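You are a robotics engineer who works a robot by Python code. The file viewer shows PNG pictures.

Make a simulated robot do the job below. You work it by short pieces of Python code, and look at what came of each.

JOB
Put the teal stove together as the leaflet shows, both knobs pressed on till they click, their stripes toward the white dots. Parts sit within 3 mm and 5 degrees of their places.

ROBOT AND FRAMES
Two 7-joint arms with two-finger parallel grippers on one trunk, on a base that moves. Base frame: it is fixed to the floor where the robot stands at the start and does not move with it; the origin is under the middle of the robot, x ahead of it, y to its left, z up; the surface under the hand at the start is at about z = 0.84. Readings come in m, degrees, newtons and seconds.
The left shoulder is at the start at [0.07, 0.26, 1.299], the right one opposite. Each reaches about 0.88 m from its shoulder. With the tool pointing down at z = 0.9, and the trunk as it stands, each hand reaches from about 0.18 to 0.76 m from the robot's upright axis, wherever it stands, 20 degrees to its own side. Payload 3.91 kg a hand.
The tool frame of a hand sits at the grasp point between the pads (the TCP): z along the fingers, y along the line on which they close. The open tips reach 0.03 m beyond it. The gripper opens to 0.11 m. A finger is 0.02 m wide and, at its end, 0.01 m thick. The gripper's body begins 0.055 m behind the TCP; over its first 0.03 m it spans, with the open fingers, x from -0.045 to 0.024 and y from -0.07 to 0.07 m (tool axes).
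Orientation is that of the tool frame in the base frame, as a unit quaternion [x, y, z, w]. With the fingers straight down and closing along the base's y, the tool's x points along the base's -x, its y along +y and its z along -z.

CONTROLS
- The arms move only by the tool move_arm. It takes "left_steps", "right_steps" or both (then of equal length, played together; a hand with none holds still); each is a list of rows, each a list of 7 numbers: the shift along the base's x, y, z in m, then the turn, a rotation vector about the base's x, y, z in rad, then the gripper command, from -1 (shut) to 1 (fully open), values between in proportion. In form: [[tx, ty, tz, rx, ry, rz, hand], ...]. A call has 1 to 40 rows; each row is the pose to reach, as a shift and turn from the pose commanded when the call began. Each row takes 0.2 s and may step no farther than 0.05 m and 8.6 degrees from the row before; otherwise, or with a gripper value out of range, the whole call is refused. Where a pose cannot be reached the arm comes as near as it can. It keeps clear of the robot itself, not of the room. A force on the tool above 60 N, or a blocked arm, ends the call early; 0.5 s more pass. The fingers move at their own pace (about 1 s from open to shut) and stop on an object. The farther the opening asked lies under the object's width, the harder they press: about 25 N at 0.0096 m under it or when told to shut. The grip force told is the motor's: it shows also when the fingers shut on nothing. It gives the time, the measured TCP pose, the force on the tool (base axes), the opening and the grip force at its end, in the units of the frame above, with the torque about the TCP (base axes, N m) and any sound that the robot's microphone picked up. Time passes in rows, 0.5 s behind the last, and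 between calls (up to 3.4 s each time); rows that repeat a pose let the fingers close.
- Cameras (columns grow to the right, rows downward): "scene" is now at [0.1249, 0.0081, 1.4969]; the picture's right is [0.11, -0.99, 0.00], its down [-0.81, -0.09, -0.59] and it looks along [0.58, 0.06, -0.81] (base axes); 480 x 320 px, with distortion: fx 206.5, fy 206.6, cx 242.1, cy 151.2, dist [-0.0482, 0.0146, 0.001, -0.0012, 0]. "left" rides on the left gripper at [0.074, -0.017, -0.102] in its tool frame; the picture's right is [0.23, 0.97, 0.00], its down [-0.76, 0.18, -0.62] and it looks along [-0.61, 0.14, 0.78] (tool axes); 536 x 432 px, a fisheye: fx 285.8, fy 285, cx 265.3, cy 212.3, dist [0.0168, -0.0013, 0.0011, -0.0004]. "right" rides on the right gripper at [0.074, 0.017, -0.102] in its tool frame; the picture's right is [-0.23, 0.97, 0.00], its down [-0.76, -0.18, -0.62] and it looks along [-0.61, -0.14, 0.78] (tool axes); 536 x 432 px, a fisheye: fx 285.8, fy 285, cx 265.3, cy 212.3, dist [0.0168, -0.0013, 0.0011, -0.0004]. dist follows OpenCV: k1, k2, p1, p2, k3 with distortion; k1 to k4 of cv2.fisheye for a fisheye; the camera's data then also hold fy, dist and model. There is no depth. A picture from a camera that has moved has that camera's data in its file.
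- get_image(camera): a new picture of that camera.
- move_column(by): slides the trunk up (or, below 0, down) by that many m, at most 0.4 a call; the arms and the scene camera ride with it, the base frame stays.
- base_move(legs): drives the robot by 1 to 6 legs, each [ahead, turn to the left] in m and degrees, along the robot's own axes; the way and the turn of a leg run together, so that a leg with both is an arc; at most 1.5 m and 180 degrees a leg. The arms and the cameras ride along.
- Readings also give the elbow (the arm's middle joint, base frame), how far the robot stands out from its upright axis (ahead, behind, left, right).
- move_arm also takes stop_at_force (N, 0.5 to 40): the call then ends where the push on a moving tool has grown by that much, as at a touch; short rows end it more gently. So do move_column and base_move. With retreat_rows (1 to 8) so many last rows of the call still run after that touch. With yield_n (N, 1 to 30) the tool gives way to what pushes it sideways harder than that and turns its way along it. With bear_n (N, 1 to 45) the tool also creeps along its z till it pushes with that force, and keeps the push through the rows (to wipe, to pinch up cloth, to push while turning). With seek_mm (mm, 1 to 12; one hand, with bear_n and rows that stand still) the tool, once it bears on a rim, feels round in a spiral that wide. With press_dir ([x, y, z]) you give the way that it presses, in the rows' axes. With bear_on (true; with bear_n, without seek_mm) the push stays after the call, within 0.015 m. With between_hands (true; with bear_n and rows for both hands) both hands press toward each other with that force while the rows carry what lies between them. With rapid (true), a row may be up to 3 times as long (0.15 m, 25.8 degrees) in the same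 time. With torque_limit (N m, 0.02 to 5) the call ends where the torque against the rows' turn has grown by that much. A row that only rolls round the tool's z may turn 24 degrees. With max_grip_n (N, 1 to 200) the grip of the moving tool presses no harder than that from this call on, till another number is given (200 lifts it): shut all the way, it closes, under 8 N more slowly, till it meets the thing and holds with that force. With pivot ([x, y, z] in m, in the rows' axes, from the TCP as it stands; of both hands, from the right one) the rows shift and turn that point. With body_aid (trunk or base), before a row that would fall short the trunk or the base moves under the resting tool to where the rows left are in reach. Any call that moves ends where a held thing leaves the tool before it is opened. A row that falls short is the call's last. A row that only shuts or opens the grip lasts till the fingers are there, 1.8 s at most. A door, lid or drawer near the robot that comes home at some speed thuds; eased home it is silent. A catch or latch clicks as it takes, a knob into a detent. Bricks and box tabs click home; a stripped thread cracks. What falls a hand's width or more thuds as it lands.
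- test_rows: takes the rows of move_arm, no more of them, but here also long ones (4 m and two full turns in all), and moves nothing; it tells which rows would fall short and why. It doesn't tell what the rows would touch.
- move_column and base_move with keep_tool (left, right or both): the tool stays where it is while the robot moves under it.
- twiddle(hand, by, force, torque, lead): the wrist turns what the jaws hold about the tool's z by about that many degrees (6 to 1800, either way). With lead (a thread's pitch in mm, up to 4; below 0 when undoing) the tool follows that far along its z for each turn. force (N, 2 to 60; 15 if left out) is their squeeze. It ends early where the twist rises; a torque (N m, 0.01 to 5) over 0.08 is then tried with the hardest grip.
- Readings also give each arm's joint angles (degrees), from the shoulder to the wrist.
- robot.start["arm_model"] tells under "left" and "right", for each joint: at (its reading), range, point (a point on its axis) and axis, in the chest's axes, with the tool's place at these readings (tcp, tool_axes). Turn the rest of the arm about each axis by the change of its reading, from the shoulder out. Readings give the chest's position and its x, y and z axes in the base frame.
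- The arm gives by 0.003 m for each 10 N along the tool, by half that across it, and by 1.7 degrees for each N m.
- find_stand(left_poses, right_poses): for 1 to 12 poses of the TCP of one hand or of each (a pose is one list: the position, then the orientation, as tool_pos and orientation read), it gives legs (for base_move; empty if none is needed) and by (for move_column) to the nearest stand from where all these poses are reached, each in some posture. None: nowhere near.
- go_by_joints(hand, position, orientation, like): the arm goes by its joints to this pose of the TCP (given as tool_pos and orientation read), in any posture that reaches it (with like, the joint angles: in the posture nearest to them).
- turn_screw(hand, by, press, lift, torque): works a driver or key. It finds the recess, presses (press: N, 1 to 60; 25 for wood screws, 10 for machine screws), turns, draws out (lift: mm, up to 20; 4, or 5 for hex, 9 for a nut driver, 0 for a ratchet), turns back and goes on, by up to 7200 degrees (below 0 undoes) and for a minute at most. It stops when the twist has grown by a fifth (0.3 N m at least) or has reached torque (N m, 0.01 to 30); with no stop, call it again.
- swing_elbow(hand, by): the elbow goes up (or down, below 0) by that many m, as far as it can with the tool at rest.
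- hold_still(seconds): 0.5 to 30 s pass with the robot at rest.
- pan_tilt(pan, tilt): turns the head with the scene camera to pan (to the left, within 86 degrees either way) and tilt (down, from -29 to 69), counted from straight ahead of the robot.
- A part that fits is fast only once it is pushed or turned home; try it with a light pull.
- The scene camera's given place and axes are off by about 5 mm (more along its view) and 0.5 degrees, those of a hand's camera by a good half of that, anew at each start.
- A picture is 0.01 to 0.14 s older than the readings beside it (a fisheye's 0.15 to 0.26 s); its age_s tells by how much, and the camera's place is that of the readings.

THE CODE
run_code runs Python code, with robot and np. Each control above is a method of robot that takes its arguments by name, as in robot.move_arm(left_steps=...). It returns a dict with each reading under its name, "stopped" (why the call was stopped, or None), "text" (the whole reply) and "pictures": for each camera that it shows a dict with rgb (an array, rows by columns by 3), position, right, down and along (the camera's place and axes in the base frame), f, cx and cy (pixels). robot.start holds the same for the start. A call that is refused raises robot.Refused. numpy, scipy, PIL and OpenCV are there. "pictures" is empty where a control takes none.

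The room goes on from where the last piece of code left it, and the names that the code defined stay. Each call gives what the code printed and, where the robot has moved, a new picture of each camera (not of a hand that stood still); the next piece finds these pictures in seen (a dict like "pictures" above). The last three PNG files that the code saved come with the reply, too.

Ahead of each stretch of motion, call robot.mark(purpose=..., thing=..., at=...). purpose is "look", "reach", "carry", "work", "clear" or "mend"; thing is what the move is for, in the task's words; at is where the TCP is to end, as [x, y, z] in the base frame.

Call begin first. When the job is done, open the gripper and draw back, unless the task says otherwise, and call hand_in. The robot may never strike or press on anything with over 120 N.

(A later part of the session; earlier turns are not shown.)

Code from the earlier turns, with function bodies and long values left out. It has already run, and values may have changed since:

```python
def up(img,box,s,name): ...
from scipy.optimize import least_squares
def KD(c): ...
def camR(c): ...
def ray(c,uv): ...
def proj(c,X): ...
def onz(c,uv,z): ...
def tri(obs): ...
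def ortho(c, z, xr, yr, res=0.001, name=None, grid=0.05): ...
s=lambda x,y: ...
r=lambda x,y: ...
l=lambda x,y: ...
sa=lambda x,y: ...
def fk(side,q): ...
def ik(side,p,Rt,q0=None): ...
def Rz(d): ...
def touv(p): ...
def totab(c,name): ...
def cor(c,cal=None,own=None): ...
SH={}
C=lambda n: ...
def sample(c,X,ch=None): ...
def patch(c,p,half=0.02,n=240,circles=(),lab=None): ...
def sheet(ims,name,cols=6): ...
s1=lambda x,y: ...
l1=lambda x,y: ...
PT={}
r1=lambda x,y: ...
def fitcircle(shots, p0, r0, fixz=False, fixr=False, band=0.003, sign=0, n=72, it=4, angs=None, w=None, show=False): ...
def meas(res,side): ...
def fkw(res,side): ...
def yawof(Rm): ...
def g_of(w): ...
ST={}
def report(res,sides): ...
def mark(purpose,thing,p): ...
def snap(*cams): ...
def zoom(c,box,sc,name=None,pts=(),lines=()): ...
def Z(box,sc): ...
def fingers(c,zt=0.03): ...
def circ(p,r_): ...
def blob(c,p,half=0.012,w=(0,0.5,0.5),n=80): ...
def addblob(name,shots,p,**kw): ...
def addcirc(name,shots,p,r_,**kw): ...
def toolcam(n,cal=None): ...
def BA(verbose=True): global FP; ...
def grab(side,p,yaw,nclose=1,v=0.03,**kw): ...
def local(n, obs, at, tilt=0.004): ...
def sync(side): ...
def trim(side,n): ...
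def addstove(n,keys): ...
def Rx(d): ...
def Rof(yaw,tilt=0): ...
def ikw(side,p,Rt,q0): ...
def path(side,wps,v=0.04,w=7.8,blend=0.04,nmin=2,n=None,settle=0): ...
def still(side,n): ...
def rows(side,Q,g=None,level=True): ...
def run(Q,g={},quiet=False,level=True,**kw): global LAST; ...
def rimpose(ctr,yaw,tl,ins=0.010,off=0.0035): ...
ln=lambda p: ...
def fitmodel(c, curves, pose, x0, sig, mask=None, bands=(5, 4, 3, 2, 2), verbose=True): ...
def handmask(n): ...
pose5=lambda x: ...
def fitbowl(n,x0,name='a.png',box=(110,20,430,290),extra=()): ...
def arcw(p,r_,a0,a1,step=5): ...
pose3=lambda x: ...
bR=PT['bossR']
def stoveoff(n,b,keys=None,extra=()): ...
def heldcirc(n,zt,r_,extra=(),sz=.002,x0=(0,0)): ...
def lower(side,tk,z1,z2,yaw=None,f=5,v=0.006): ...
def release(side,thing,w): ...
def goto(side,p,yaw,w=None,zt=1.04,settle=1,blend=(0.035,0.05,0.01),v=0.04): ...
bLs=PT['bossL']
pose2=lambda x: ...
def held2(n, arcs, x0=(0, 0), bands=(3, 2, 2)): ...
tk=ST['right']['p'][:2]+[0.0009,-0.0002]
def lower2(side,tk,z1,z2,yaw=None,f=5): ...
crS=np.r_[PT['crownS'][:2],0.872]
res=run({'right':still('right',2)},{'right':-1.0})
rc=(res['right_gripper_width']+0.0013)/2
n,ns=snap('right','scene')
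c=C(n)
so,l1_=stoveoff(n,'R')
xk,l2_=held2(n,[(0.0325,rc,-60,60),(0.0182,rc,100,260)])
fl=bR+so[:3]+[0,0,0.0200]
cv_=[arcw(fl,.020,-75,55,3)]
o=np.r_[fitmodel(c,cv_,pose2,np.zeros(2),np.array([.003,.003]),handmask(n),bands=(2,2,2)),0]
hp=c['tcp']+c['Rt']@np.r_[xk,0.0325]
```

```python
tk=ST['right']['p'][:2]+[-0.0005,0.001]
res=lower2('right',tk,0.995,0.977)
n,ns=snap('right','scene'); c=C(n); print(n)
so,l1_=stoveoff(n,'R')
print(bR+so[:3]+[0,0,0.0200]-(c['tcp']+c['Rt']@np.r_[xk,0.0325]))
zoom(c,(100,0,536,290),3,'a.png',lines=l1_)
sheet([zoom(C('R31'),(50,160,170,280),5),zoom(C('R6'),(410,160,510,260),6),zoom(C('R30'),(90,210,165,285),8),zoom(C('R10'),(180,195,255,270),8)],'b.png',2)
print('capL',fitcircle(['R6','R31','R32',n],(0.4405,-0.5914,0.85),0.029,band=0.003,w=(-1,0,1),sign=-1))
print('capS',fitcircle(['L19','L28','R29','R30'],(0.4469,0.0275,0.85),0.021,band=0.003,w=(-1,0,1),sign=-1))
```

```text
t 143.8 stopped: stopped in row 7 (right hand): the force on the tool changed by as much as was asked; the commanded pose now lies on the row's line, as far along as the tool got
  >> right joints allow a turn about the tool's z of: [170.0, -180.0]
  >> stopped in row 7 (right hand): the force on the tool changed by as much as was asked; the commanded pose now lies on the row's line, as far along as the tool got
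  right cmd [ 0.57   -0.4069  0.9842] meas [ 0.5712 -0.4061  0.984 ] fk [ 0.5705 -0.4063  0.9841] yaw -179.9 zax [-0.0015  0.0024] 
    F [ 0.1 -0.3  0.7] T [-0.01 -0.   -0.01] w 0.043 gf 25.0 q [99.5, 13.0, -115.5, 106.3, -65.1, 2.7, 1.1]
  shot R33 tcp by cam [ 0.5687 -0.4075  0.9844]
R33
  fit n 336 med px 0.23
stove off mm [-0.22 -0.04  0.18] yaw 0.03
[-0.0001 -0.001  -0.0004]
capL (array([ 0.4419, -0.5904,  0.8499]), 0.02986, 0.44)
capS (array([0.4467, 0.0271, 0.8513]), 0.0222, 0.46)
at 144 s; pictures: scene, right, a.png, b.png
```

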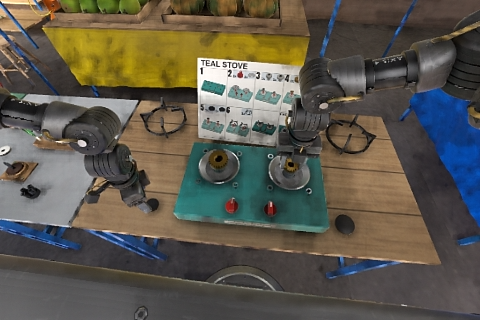

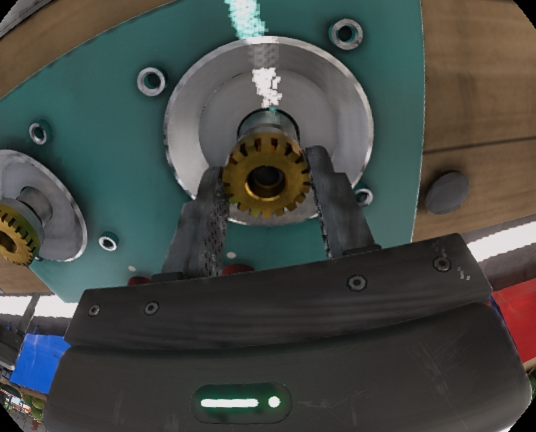

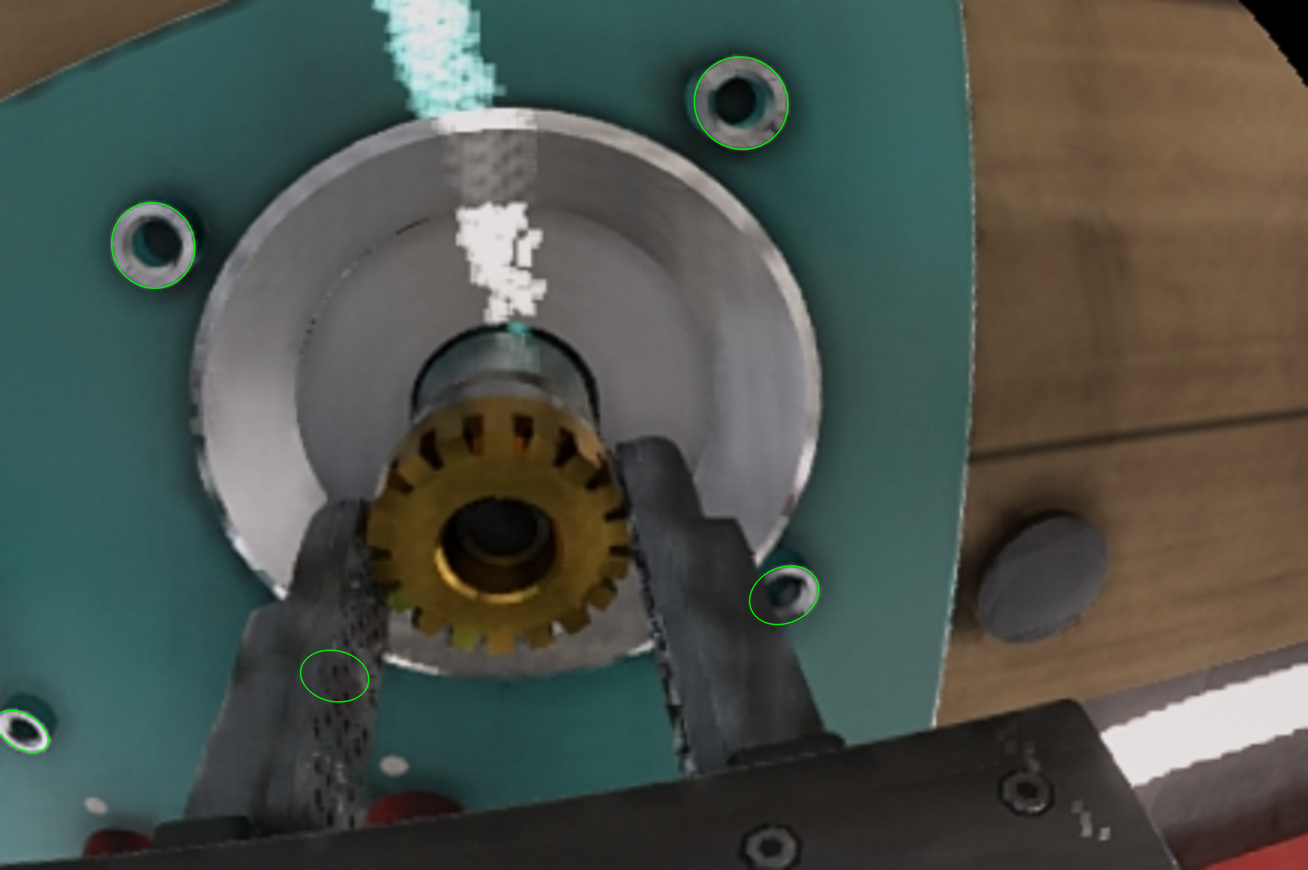

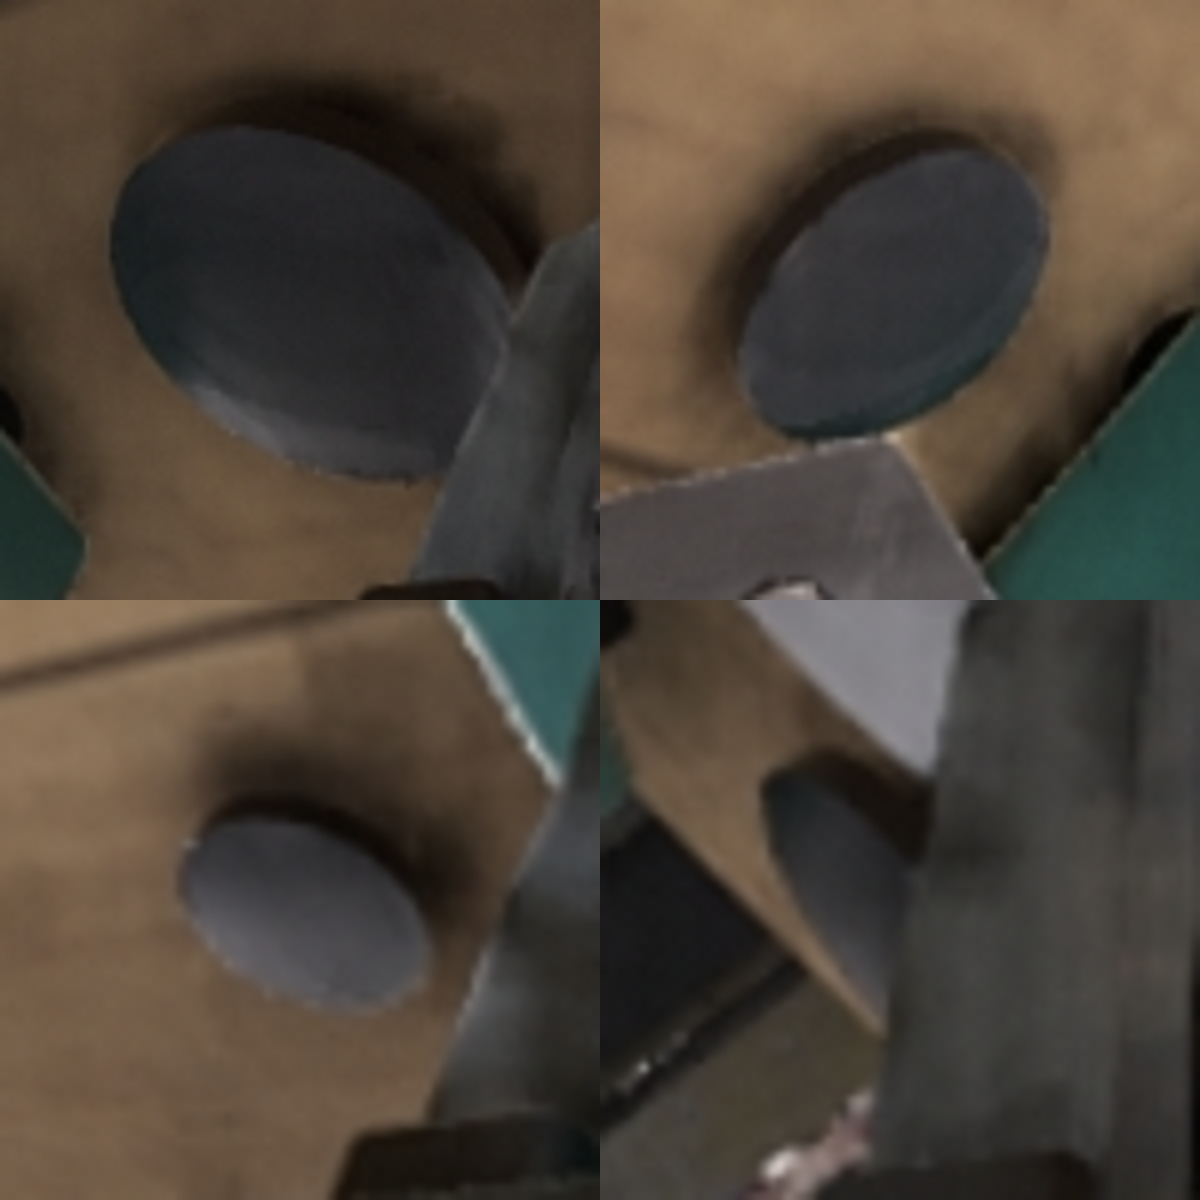

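```python
release('right','small brass crown',0.06)
cL=np.array([0.4412,-0.5908,0.8738])
mark('reach','large burner cap',cL)
goto('right',cL,100,0.084,zt=1.035,settle=2)
n,ns=snap('right','scene'); trim('right',n); c=C(n)
zc=c['tcp'][2]-0.850
print(fitcircle([toolcam(n)],(0,0,zc),0.0295,fixz=True,band=0.003,w=(-1,0,1),sign=-1))
print('capL',fitcircle(['R6','R31',n],(0.4412,-0.5908,0.85),0.0295,band=0.002,w=(-1,0,1.3),sign=-1))
zoom(c,(130,60,410,290),5,'a.png',lines=fingers(c))
```

```text
t 148.2 stopped: None
  >> right joints allow a turn about the tool's z of: [100.0, -240.0]
  right cmd [ 0.4412 -0.5908  0.8738] meas [ 0.4409 -0.5895  0.8739] fk [ 0.4412 -0.5902  0.8739] yaw 99.7 zax [-0.0012  0.0016] 
    F [ 0.3  0.1 -0.7] T [ 0.01 -0.02 -0.02] w 0.0836 gf 0.1 q [82.8, 43.8, -122.2, 127.0, -61.6, -25.7, 67.6]
  shot R34 tcp by cam [ 0.4397 -0.5915  0.8731]
(array([-0.0016, -0.0014,  0.0235]), 0.03054, 0.18)
capL (array([ 0.4416, -0.589 ,  0.8497]), 0.03026, 0.56)
at 148 s; pictures: scene, right, a.png
```

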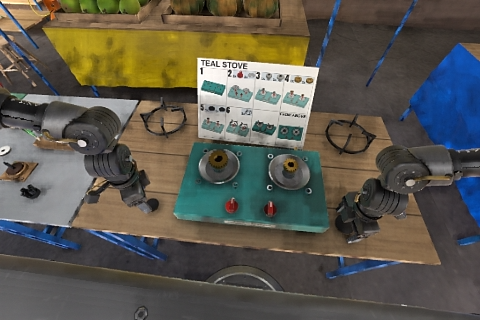

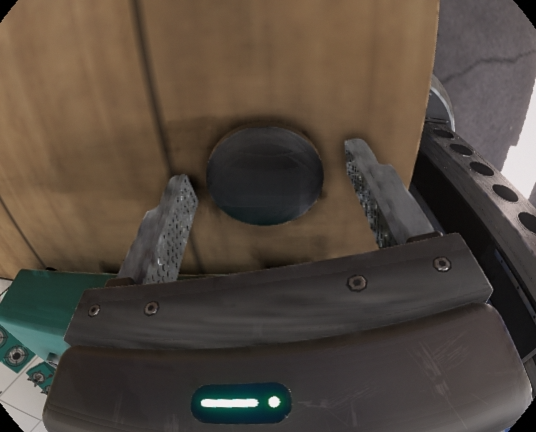

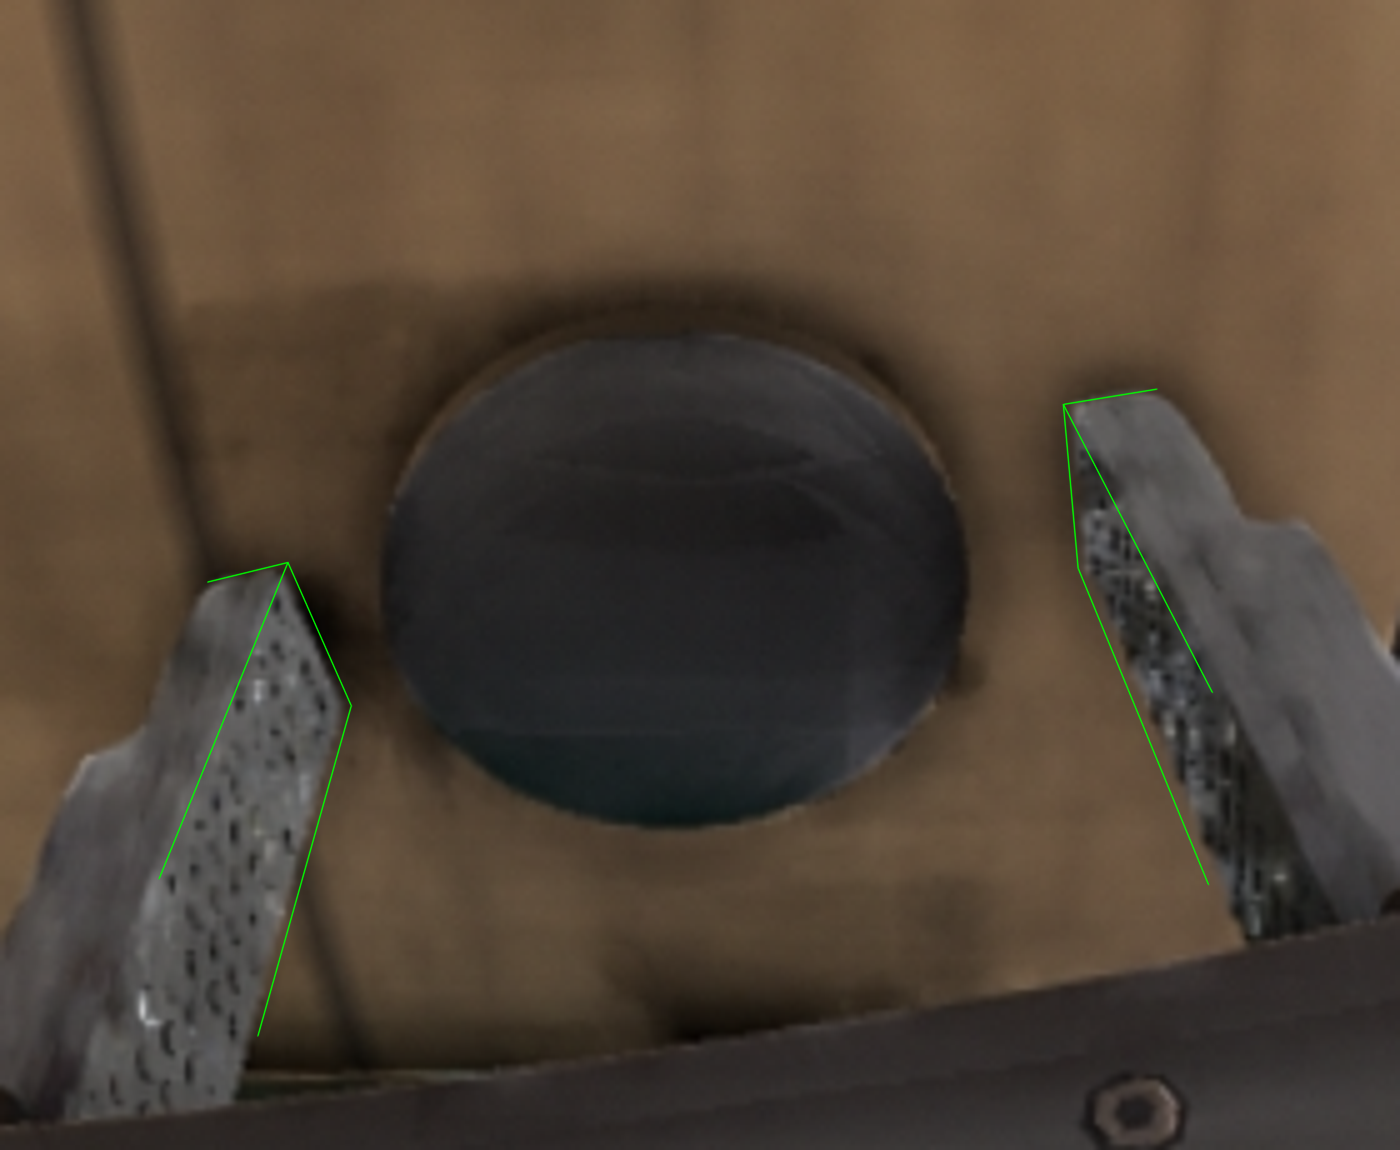

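```python
res=run({'right':still('right',2)},{'right':-1.0})
assert 0.056<res['right_gripper_width']<0.064
n=snap('right')[0]
for zz in(0.021,0.0235,0.026): print(fitcircle([toolcam(n)],(-0.001,0,zz),0.0305,fixz=True,band=0.002,w=(-1,0,1),sign=-1,angs=[(-70,70,110,250)]))
zoom(C(n),(180,90,350,260),6,'b.png')
mark('carry','large burner cap',np.r_[bLs[:2],0.995])
run({'right':path('right',[((*ST['right']['p'][:2],1.07),100),((*bLs[:2],1.07),100),((*bLs[:2],1.05),100)],blend=[0.05,0.04],settle=2)})
n,ns=snap('right','scene'); c=C(n); print(n)
so,l1_=stoveoff(n,'L')
for zz in(0.021,0.0235,0.026): print(fitcircle([toolcam(n)],(-0.001,0,zz),0.0305,fixz=True,band=0.0012,angs=[(-70,70,110,250)]))
zoom(c,(100,0,436,290),4,'a.png',lines=l1_+[arcw(bLs+so[:3]+[0,0,0.0345],.030,200,360)])
```

```text
t 149.4 stopped: None
  >> right joints allow a turn about the tool's z of: [100.0, -240.0]
  right cmd [ 0.4407 -0.5905  0.8737] meas [ 0.4411 -0.5894  0.8738] fk [ 0.4416 -0.5896  0.8741] yaw 99.7 zax [-0.0028  0.0004] 
    F [-0.3 -0.7  0.6] T [0.03 0.03 0.02] w 0.058 gf 25.2 q [82.8, 43.8, -122.1, 127.0, -61.6, -25.7, 67.6]
  shot R35 tcp by cam [ 0.4399 -0.5915  0.8729]
(array([-0.    , -0.0002,  0.021 ]), 0.02994, 0.16)
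(array([-0.0016, -0.0005,  0.0235]), 0.03055, 0.23)
(array([-0.0031, -0.0009,  0.026 ]), 0.03116, 0.21)
t 154.0 stopped: None
  >> right joints allow a turn about the tool's z of: [90.0, -30.0]
  right cmd [ 0.5705 -0.1836  1.05  ] meas [ 0.572  -0.1836  1.05  ] fk [ 0.5708 -0.184   1.0508] yaw 99.7 zax [-0.0012  0.0016] 
    F [-0.3  0.9 -0.6] T [ 0.02  0.   -0.02] w 0.058 gf 24.8 q [110.9, -21.0, -119.1, 77.9, -57.2, 26.4, 91.2]
  shot R36 tcp by cam [ 0.5704 -0.1833  1.0489]
R36
  fit n 156 med px 0.01
stove off mm [ 0.11 -0.41 -0.16] yaw 0.15
(array([0.0006, 0.0001, 0.021 ]), 0.02976, 0.19)
(array([-0.0009, -0.0003,  0.0235]), 0.03037, 0.2)
(array([-0.0013, -0.0004,  0.026 ]), 0.03195, 0.41)
at 154 s; pictures: scene, right, b.png, a.png
```

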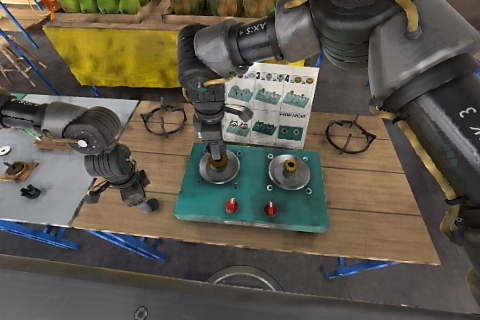

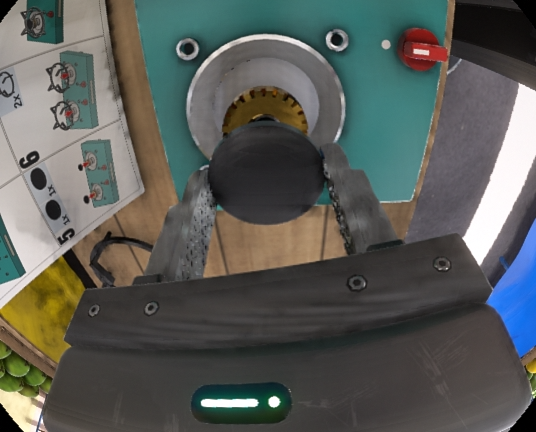

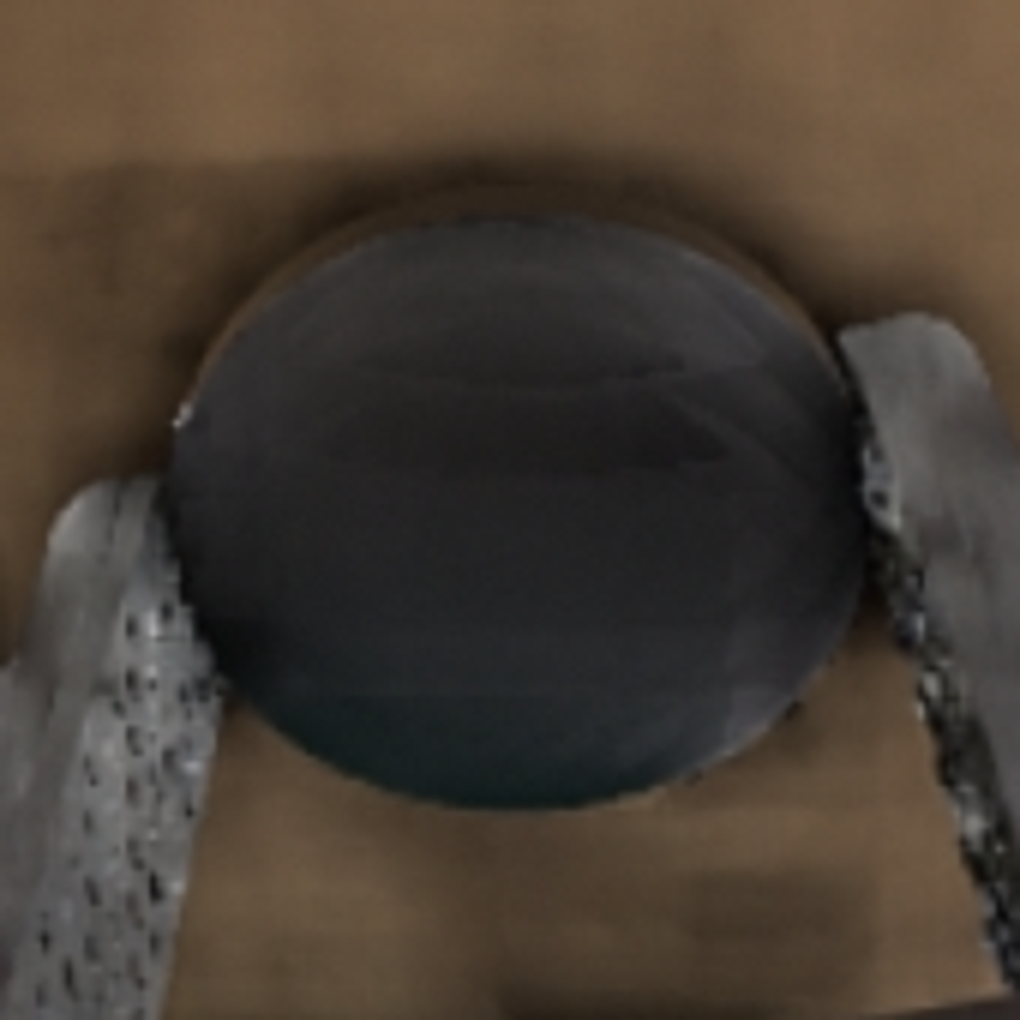

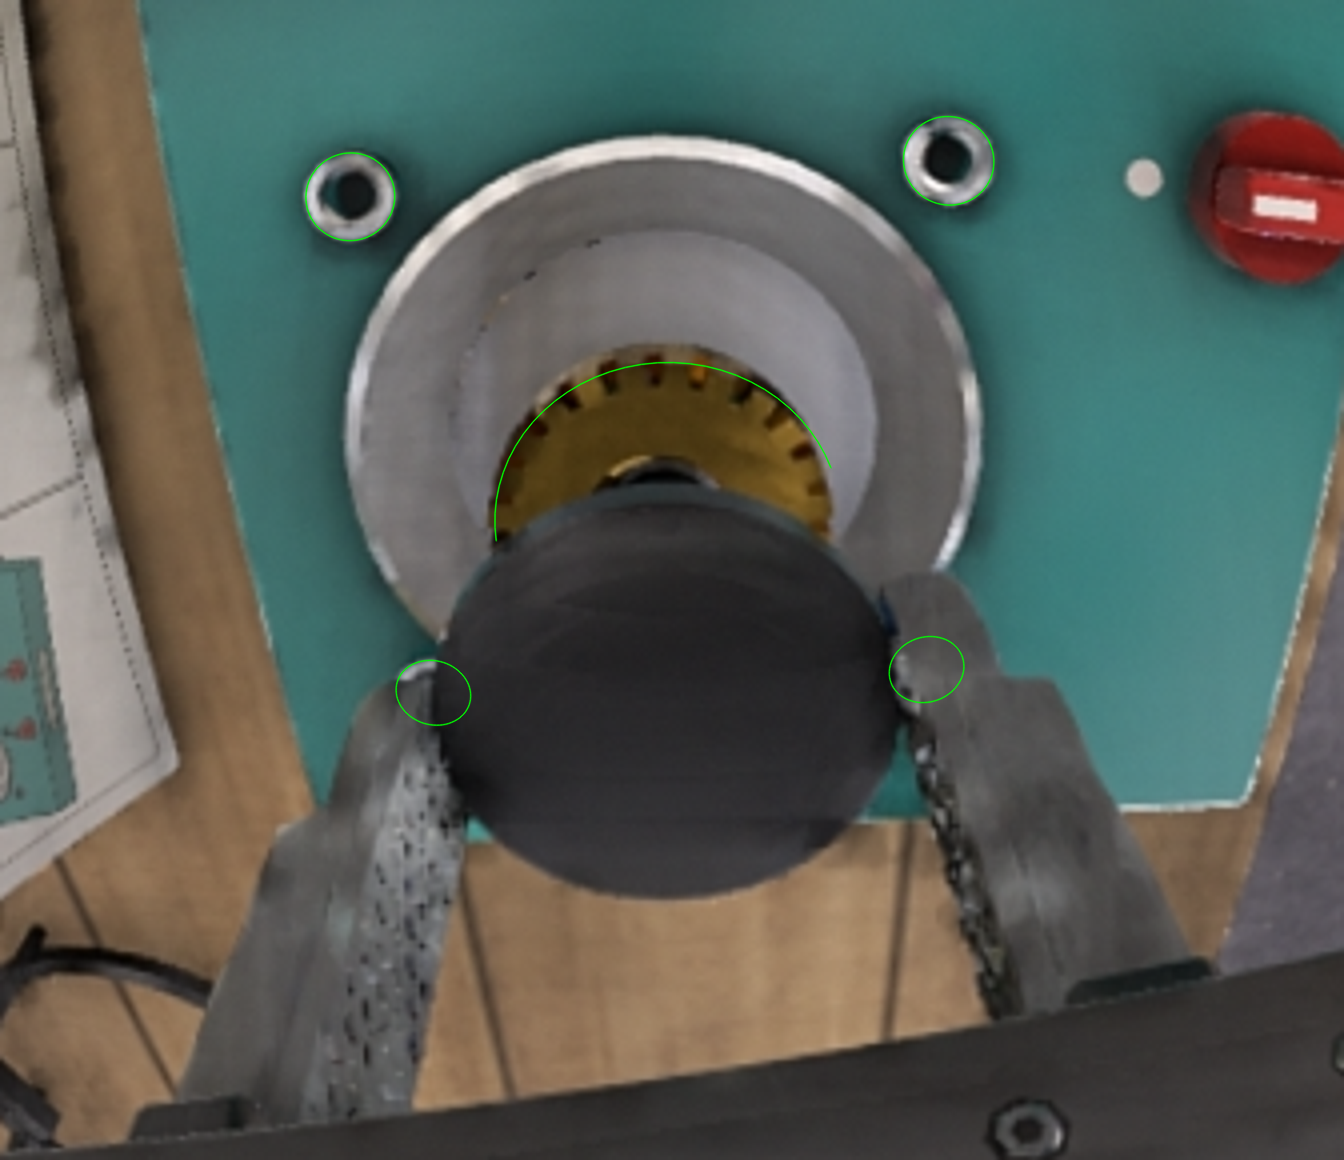

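```python
fl=bLs+so[:3]+[0,0,0.020]; cv_=[arcw(fl,.030,225,350,3)]
o=np.r_[fitmodel(c,cv_,pose2,np.zeros(2),np.array([.003,.003]),handmask(n),bands=(2,2,2)),0]; print('crown off',o)
hp=c['tcp']+c['Rt']@np.array([-0.0001,-0.0001,0.034]); d=(fl+o-hp)[:2]; print(d)
assert np.linalg.norm(d)<0.0025
res=lower2('right',ST['right']['p'][:2]+d,1.006,0.988)
n,ns,nl=snap('right','scene','left'); c=C(n); print(n)
so,l1_=stoveoff(n,'L')
print(bLs+so[:3]+o+[0,0,0.0345]-(c['tcp']+c['Rt']@np.r_[0,0,0.029]))
print(fitcircle([toolcam(n)],(0,0,0.0218),0.030,fixz=True,band=0.0012,angs=[(-70,70,110,250)]))
zoom(c,(100,0,436,290),4,'a.png',lines=l1_)
```

```text
fit n 35 med px 0.23
crown off [0.0013 0.     0.    ]
[ 0.0006 -0.0007]
t 157.5 stopped: stopped in row 7 (right hand): the force on the tool changed by as much as was asked; the commanded pose now lies on the row's line, as far along as the tool got
  >> right joints allow a turn about the tool's z of: [90.0, -260.0]
  >> stopped in row 7 (right hand): the force on the tool changed by as much as was asked; the commanded pose now lies on the row's line, as far along as the tool got
  right cmd [ 0.572  -0.1846  0.9955] meas [ 0.5726 -0.1852  0.996 ] fk [ 0.5722 -0.1838  0.9961] yaw 99.7 zax [-0.0028  0.0004] 
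    F [ 1.1  0.4 -0.2] T [ 0.02 -0.03 -0.01] w 0.058 gf 25.0 q [102.2, -21.4, -119.2, 74.2, -59.9, 19.8, 87.6]
  shot R37 tcp by cam [ 0.5712 -0.1839  0.9949]
  shot L37 tcp by cam [0.4475 0.0327 0.9237]
R37
  fit n 146 med px 0.02
stove off mm [-0.15 -0.44  0.22] yaw 0.08
[-0.0003  0.0005 -0.0006]
(array([ 0.0001, -0.0002,  0.0218]), 0.0299, 0.22)
at 157 s; pictures: scene, right, a.png
```

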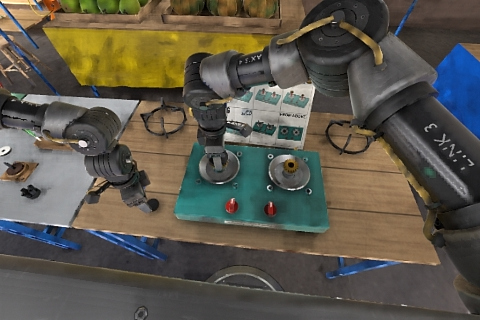

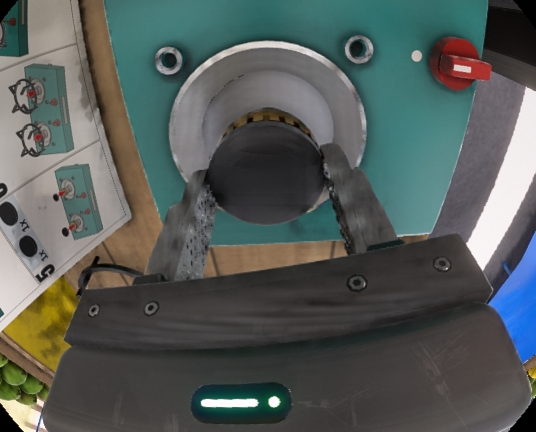

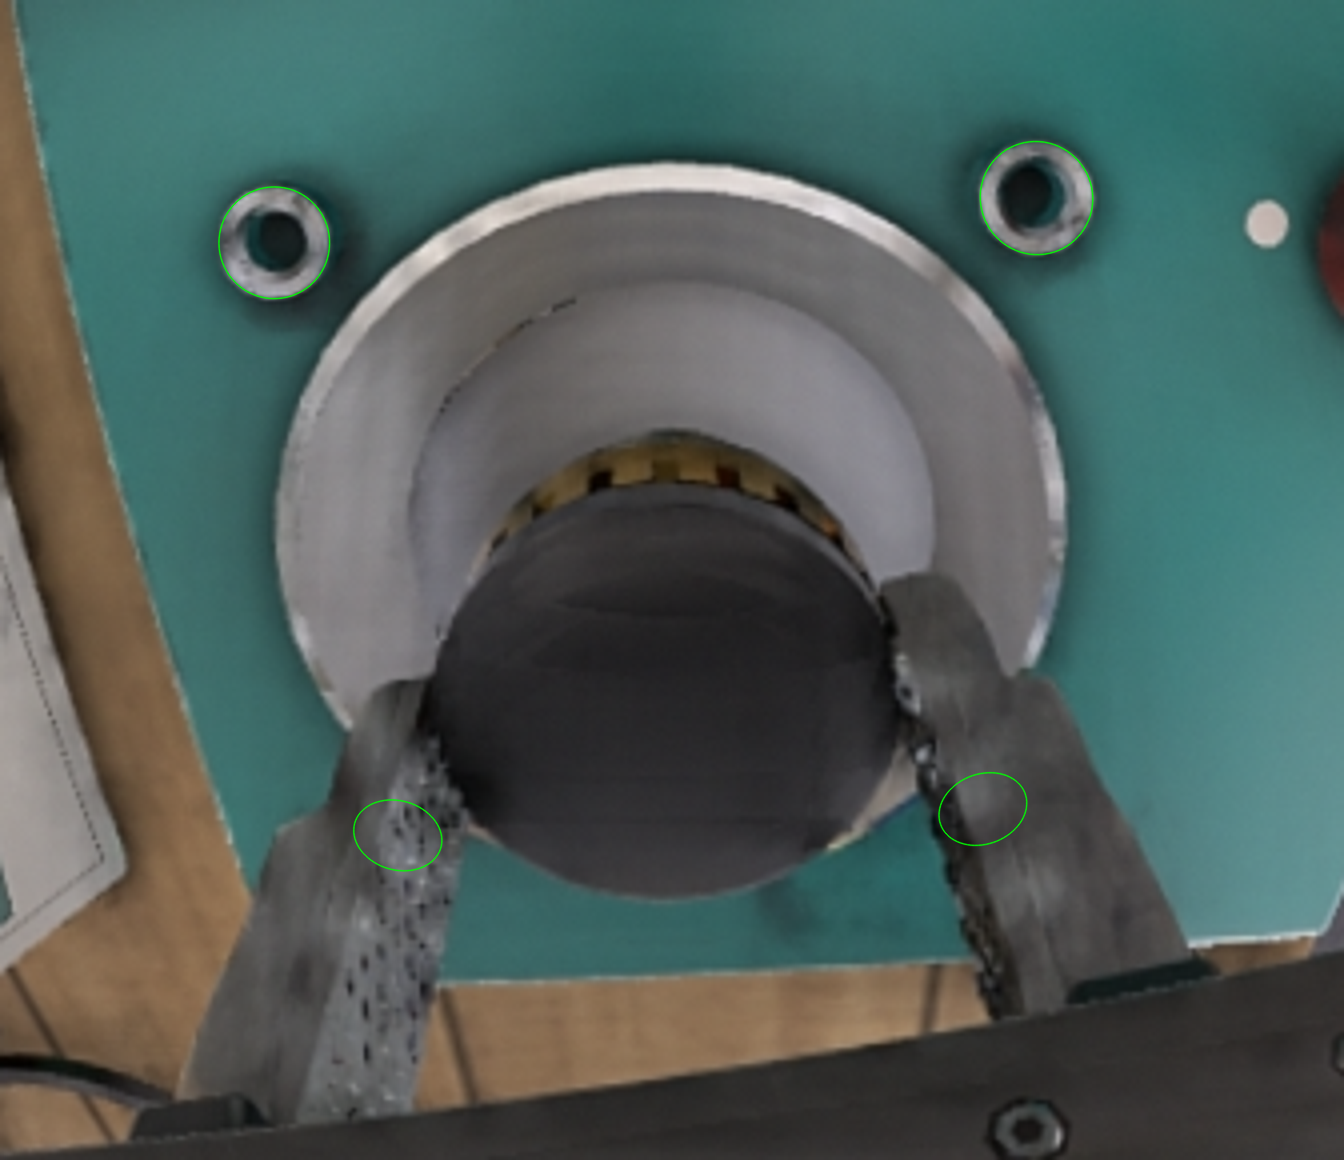

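```python
GO=[('R','R1',0,0,r1(665,690)),('R','R1',1,0,r1(527,787)),('R','R1',3,0,r1(777,830)),('R','R1',0,1,r1(686,530)),('R','R1',1,1,r1(365,770)),('R','R1',3,1,r1(937,853)),('R','R1',2,1,r1(622,1037)),
('R','S1',0,0,s1(1121,197)),('R','S1',3,0,s1(1092,158)),('R','S1',3,1,s1(1043,142)),('R','S1',1,1,s1(1224,205)),('R','S1',2,1,s1(1149,118)),
('L','L1',0,0,l1(391,880)),('L','L1',0,1,l1(398,715)),('L','L1',1,0,l1(250,996)),('L','L1',1,1,l1(82,1017)),('L','L1',3,1,l1(650,968)),('L','L1',2,1,l1(356,1206)),
('L','L0',0,1,l(1078,443)),('L','L0',3,1,l(1289,511)),('L','L0',3,0,l(1204,549)),('L','L0',1,1,l(976,654)),
('L','S1',0,0,s1(367,129)),('L','S1',3,1,s1(280,119))]
def gp(x,g,k,o):
    c0=x[:3] if g=='R' else x[3:6]; a=c0[2]+k*np.pi/2; r_=x[6+o]
    return np.array([c0[0]+r_*np.cos(a),c0[1]+r_*np.sin(a),x[8]])
f=lambda x:np.concatenate([proj(C(s_),gp(x,g,k,o))[0]-uv for g,s_,k,o,uv in GO])
o_=least_squares(f,[0.8,-0.67,2.9,0.82,0.1,3.5,0.035,0.09,0.9],loss='soft_l1'); GX=o_.x
print(GX,np.degrees(GX[[2,5]]),np.round(o_.fun,1))
print(fitcircle(['R1','S1','S2','R0'],(GX[0],GX[1],0.86),0.086,band=0.003,sign=1),fitcircle(['R1','S1','S2','R0'],(GX[0],GX[1],0.86),0.079,band=0.003,sign=-1))
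sheet([zoom(C('L17'),(90,155,160,235),8),zoom(C('L18'),(80,160,150,240),8),zoom(C('L28'),(456,250,536,330),8),zoom(C('R37'),(70,245,150,325),8),zoom(C('L24'),(476,80,536,220),5),zoom(C('R4'),(0,0,60,60),8)],'a.png',3)
```

```text
[ 0.7967 -0.6661  2.7099  0.8163  0.0963  3.4698  0.0382  0.0872  0.9099] [155.2633 198.8075] [-0.2  0.3 -0.8  0.5  0.  -0.5  0.1 -0.3  0.  -0.4  0.4  0.2  0.4 -0.   0.2  0.2 -0.  -0.3 -0.  -0.9 -0.1  0.5  0.1 -0.3 -0.5 -0.3  0.3  0.6  0.4  1.   0.4
 -0.2 -0.4 -0.2  0.  -0.5 -0.5 -0.8  0.2  0.1 -0.1  0.8  0.2 -0.2  0.1  0.4  0.1  0.1]
(array([ 0.7968, -0.6663,  0.8609]), 0.08874, 0.27) (array([ 0.7934, -0.664 ,  0.8661]), 0.07681, 0.26)
at 157 s; pictures: a.png
```

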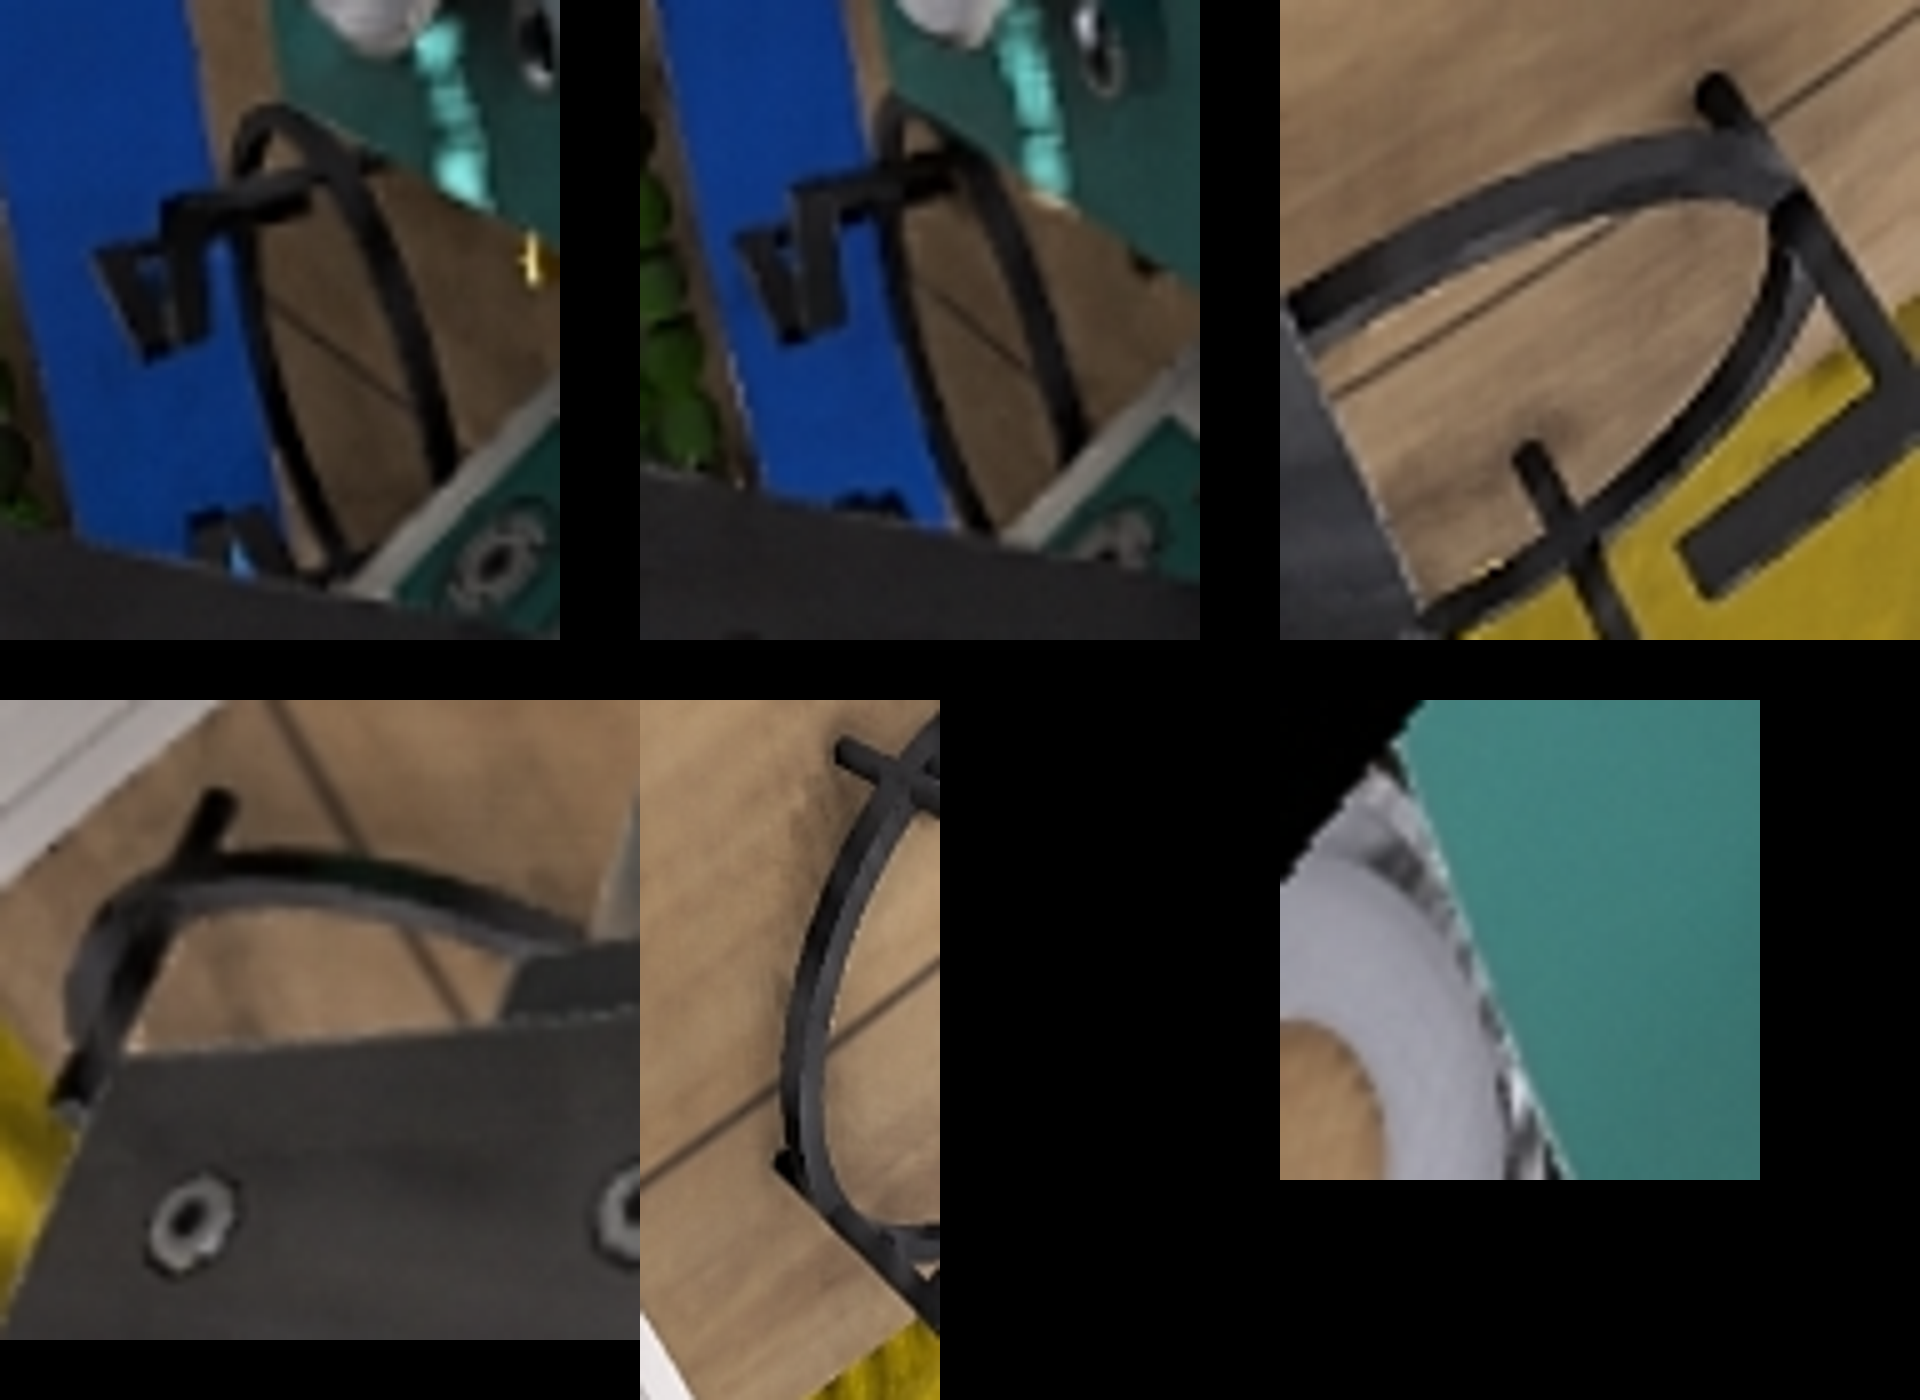

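```python
release('right','large burner cap',0.076)
aR=GX[2]; yR=np.degrees(aR)-180; gRp=np.r_[GX[:2]+0.051*np.array([np.cos(aR),np.sin(aR)]),0.925]
mark('clear','large burner cap',gRp+[0,0,0.06])
p=ST['right']['p'].copy()
Q=path('right',[((*p[:2],1.065),100),((0.66,-0.56,1.065),0),((*gRp[:2],1.03),yR),(gRp+[0,0,0.06],yR)],blend=[0.03,0.08,0.03])
run({'right':Q},{'right':np.where(np.arange(len(Q))<4,ST['right']['g'],g_of(0.035))})
q=fitcircle(['L37'],(0.4469,0.0275,0.8517),0.022,fixz=True,band=0.002,w=(-1,0,1),sign=-1); print(q)
cS=np.r_[q[0][:2],0.8738]
ST['left']['p']=(SH['L37']['tcp']*3+ST['left']['p'])/4
mark('reach','small burner cap',cS)
run({'left':path('left',[(cS+[0,0,0.025],-55),(cS,-55)],v=0.02,blend=0.01,settle=1)})
n,nr,ns=snap('left','right','scene'); c=C(n); print(n)
print(fitcircle([toolcam(n)],(0,0,0.0218),0.022,fixz=True,band=0.003,w=(-1,0,1),sign=-1))
zoom(C(nr),(60,0,480,290),3,'a.png')
up(SH[ns]['rgb'],(165,130,345,240),7,'b.png')
```

```text
t 162.7 stopped: None
  >> right joints allow a turn about the tool's z of: [30.0, -330.0]
  right cmd [ 0.7503 -0.6447  0.985 ] meas [ 0.7503 -0.6458  0.9865] fk [ 0.7507 -0.6446  0.9857] yaw -25.0 zax [-0.0054  0.0025] 
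    F [-0.3 -0.5 -0.2] T [-0.01 -0.03 -0.01] w 0.0352 gf 0.1 q [95.8, 23.2, -123.0, 53.8, -67.6, 22.3, 147.7]
(array([0.4465, 0.0275, 0.8517]), 0.02204, 0.17)
t 164.1 stopped: None
  >> left joints allow a turn about the tool's z of: [280.0, -60.0]
  left cmd [0.4465 0.0275 0.8738] meas [0.4462 0.0263 0.8738] fk [0.4464 0.0274 0.8735] yaw -55.2 zax [-0.0013 -0.0015] 
    F [-0.6 -1.  -0.2] T [0.02 0.   0.02] w 0.0717 gf 0.0 q [82.7, 50.3, -122.0, 126.2, -60.7, -25.0, 106.0]
  shot L38 tcp by cam [0.4464 0.0265 0.8744]
  shot R38 tcp by cam [ 0.75   -0.6447  0.9851]
L38
(array([-0.    ,  0.0003,  0.0218]), 0.022, 0.17)
at 164 s; pictures: scene, right, left, a.png, b.png
```

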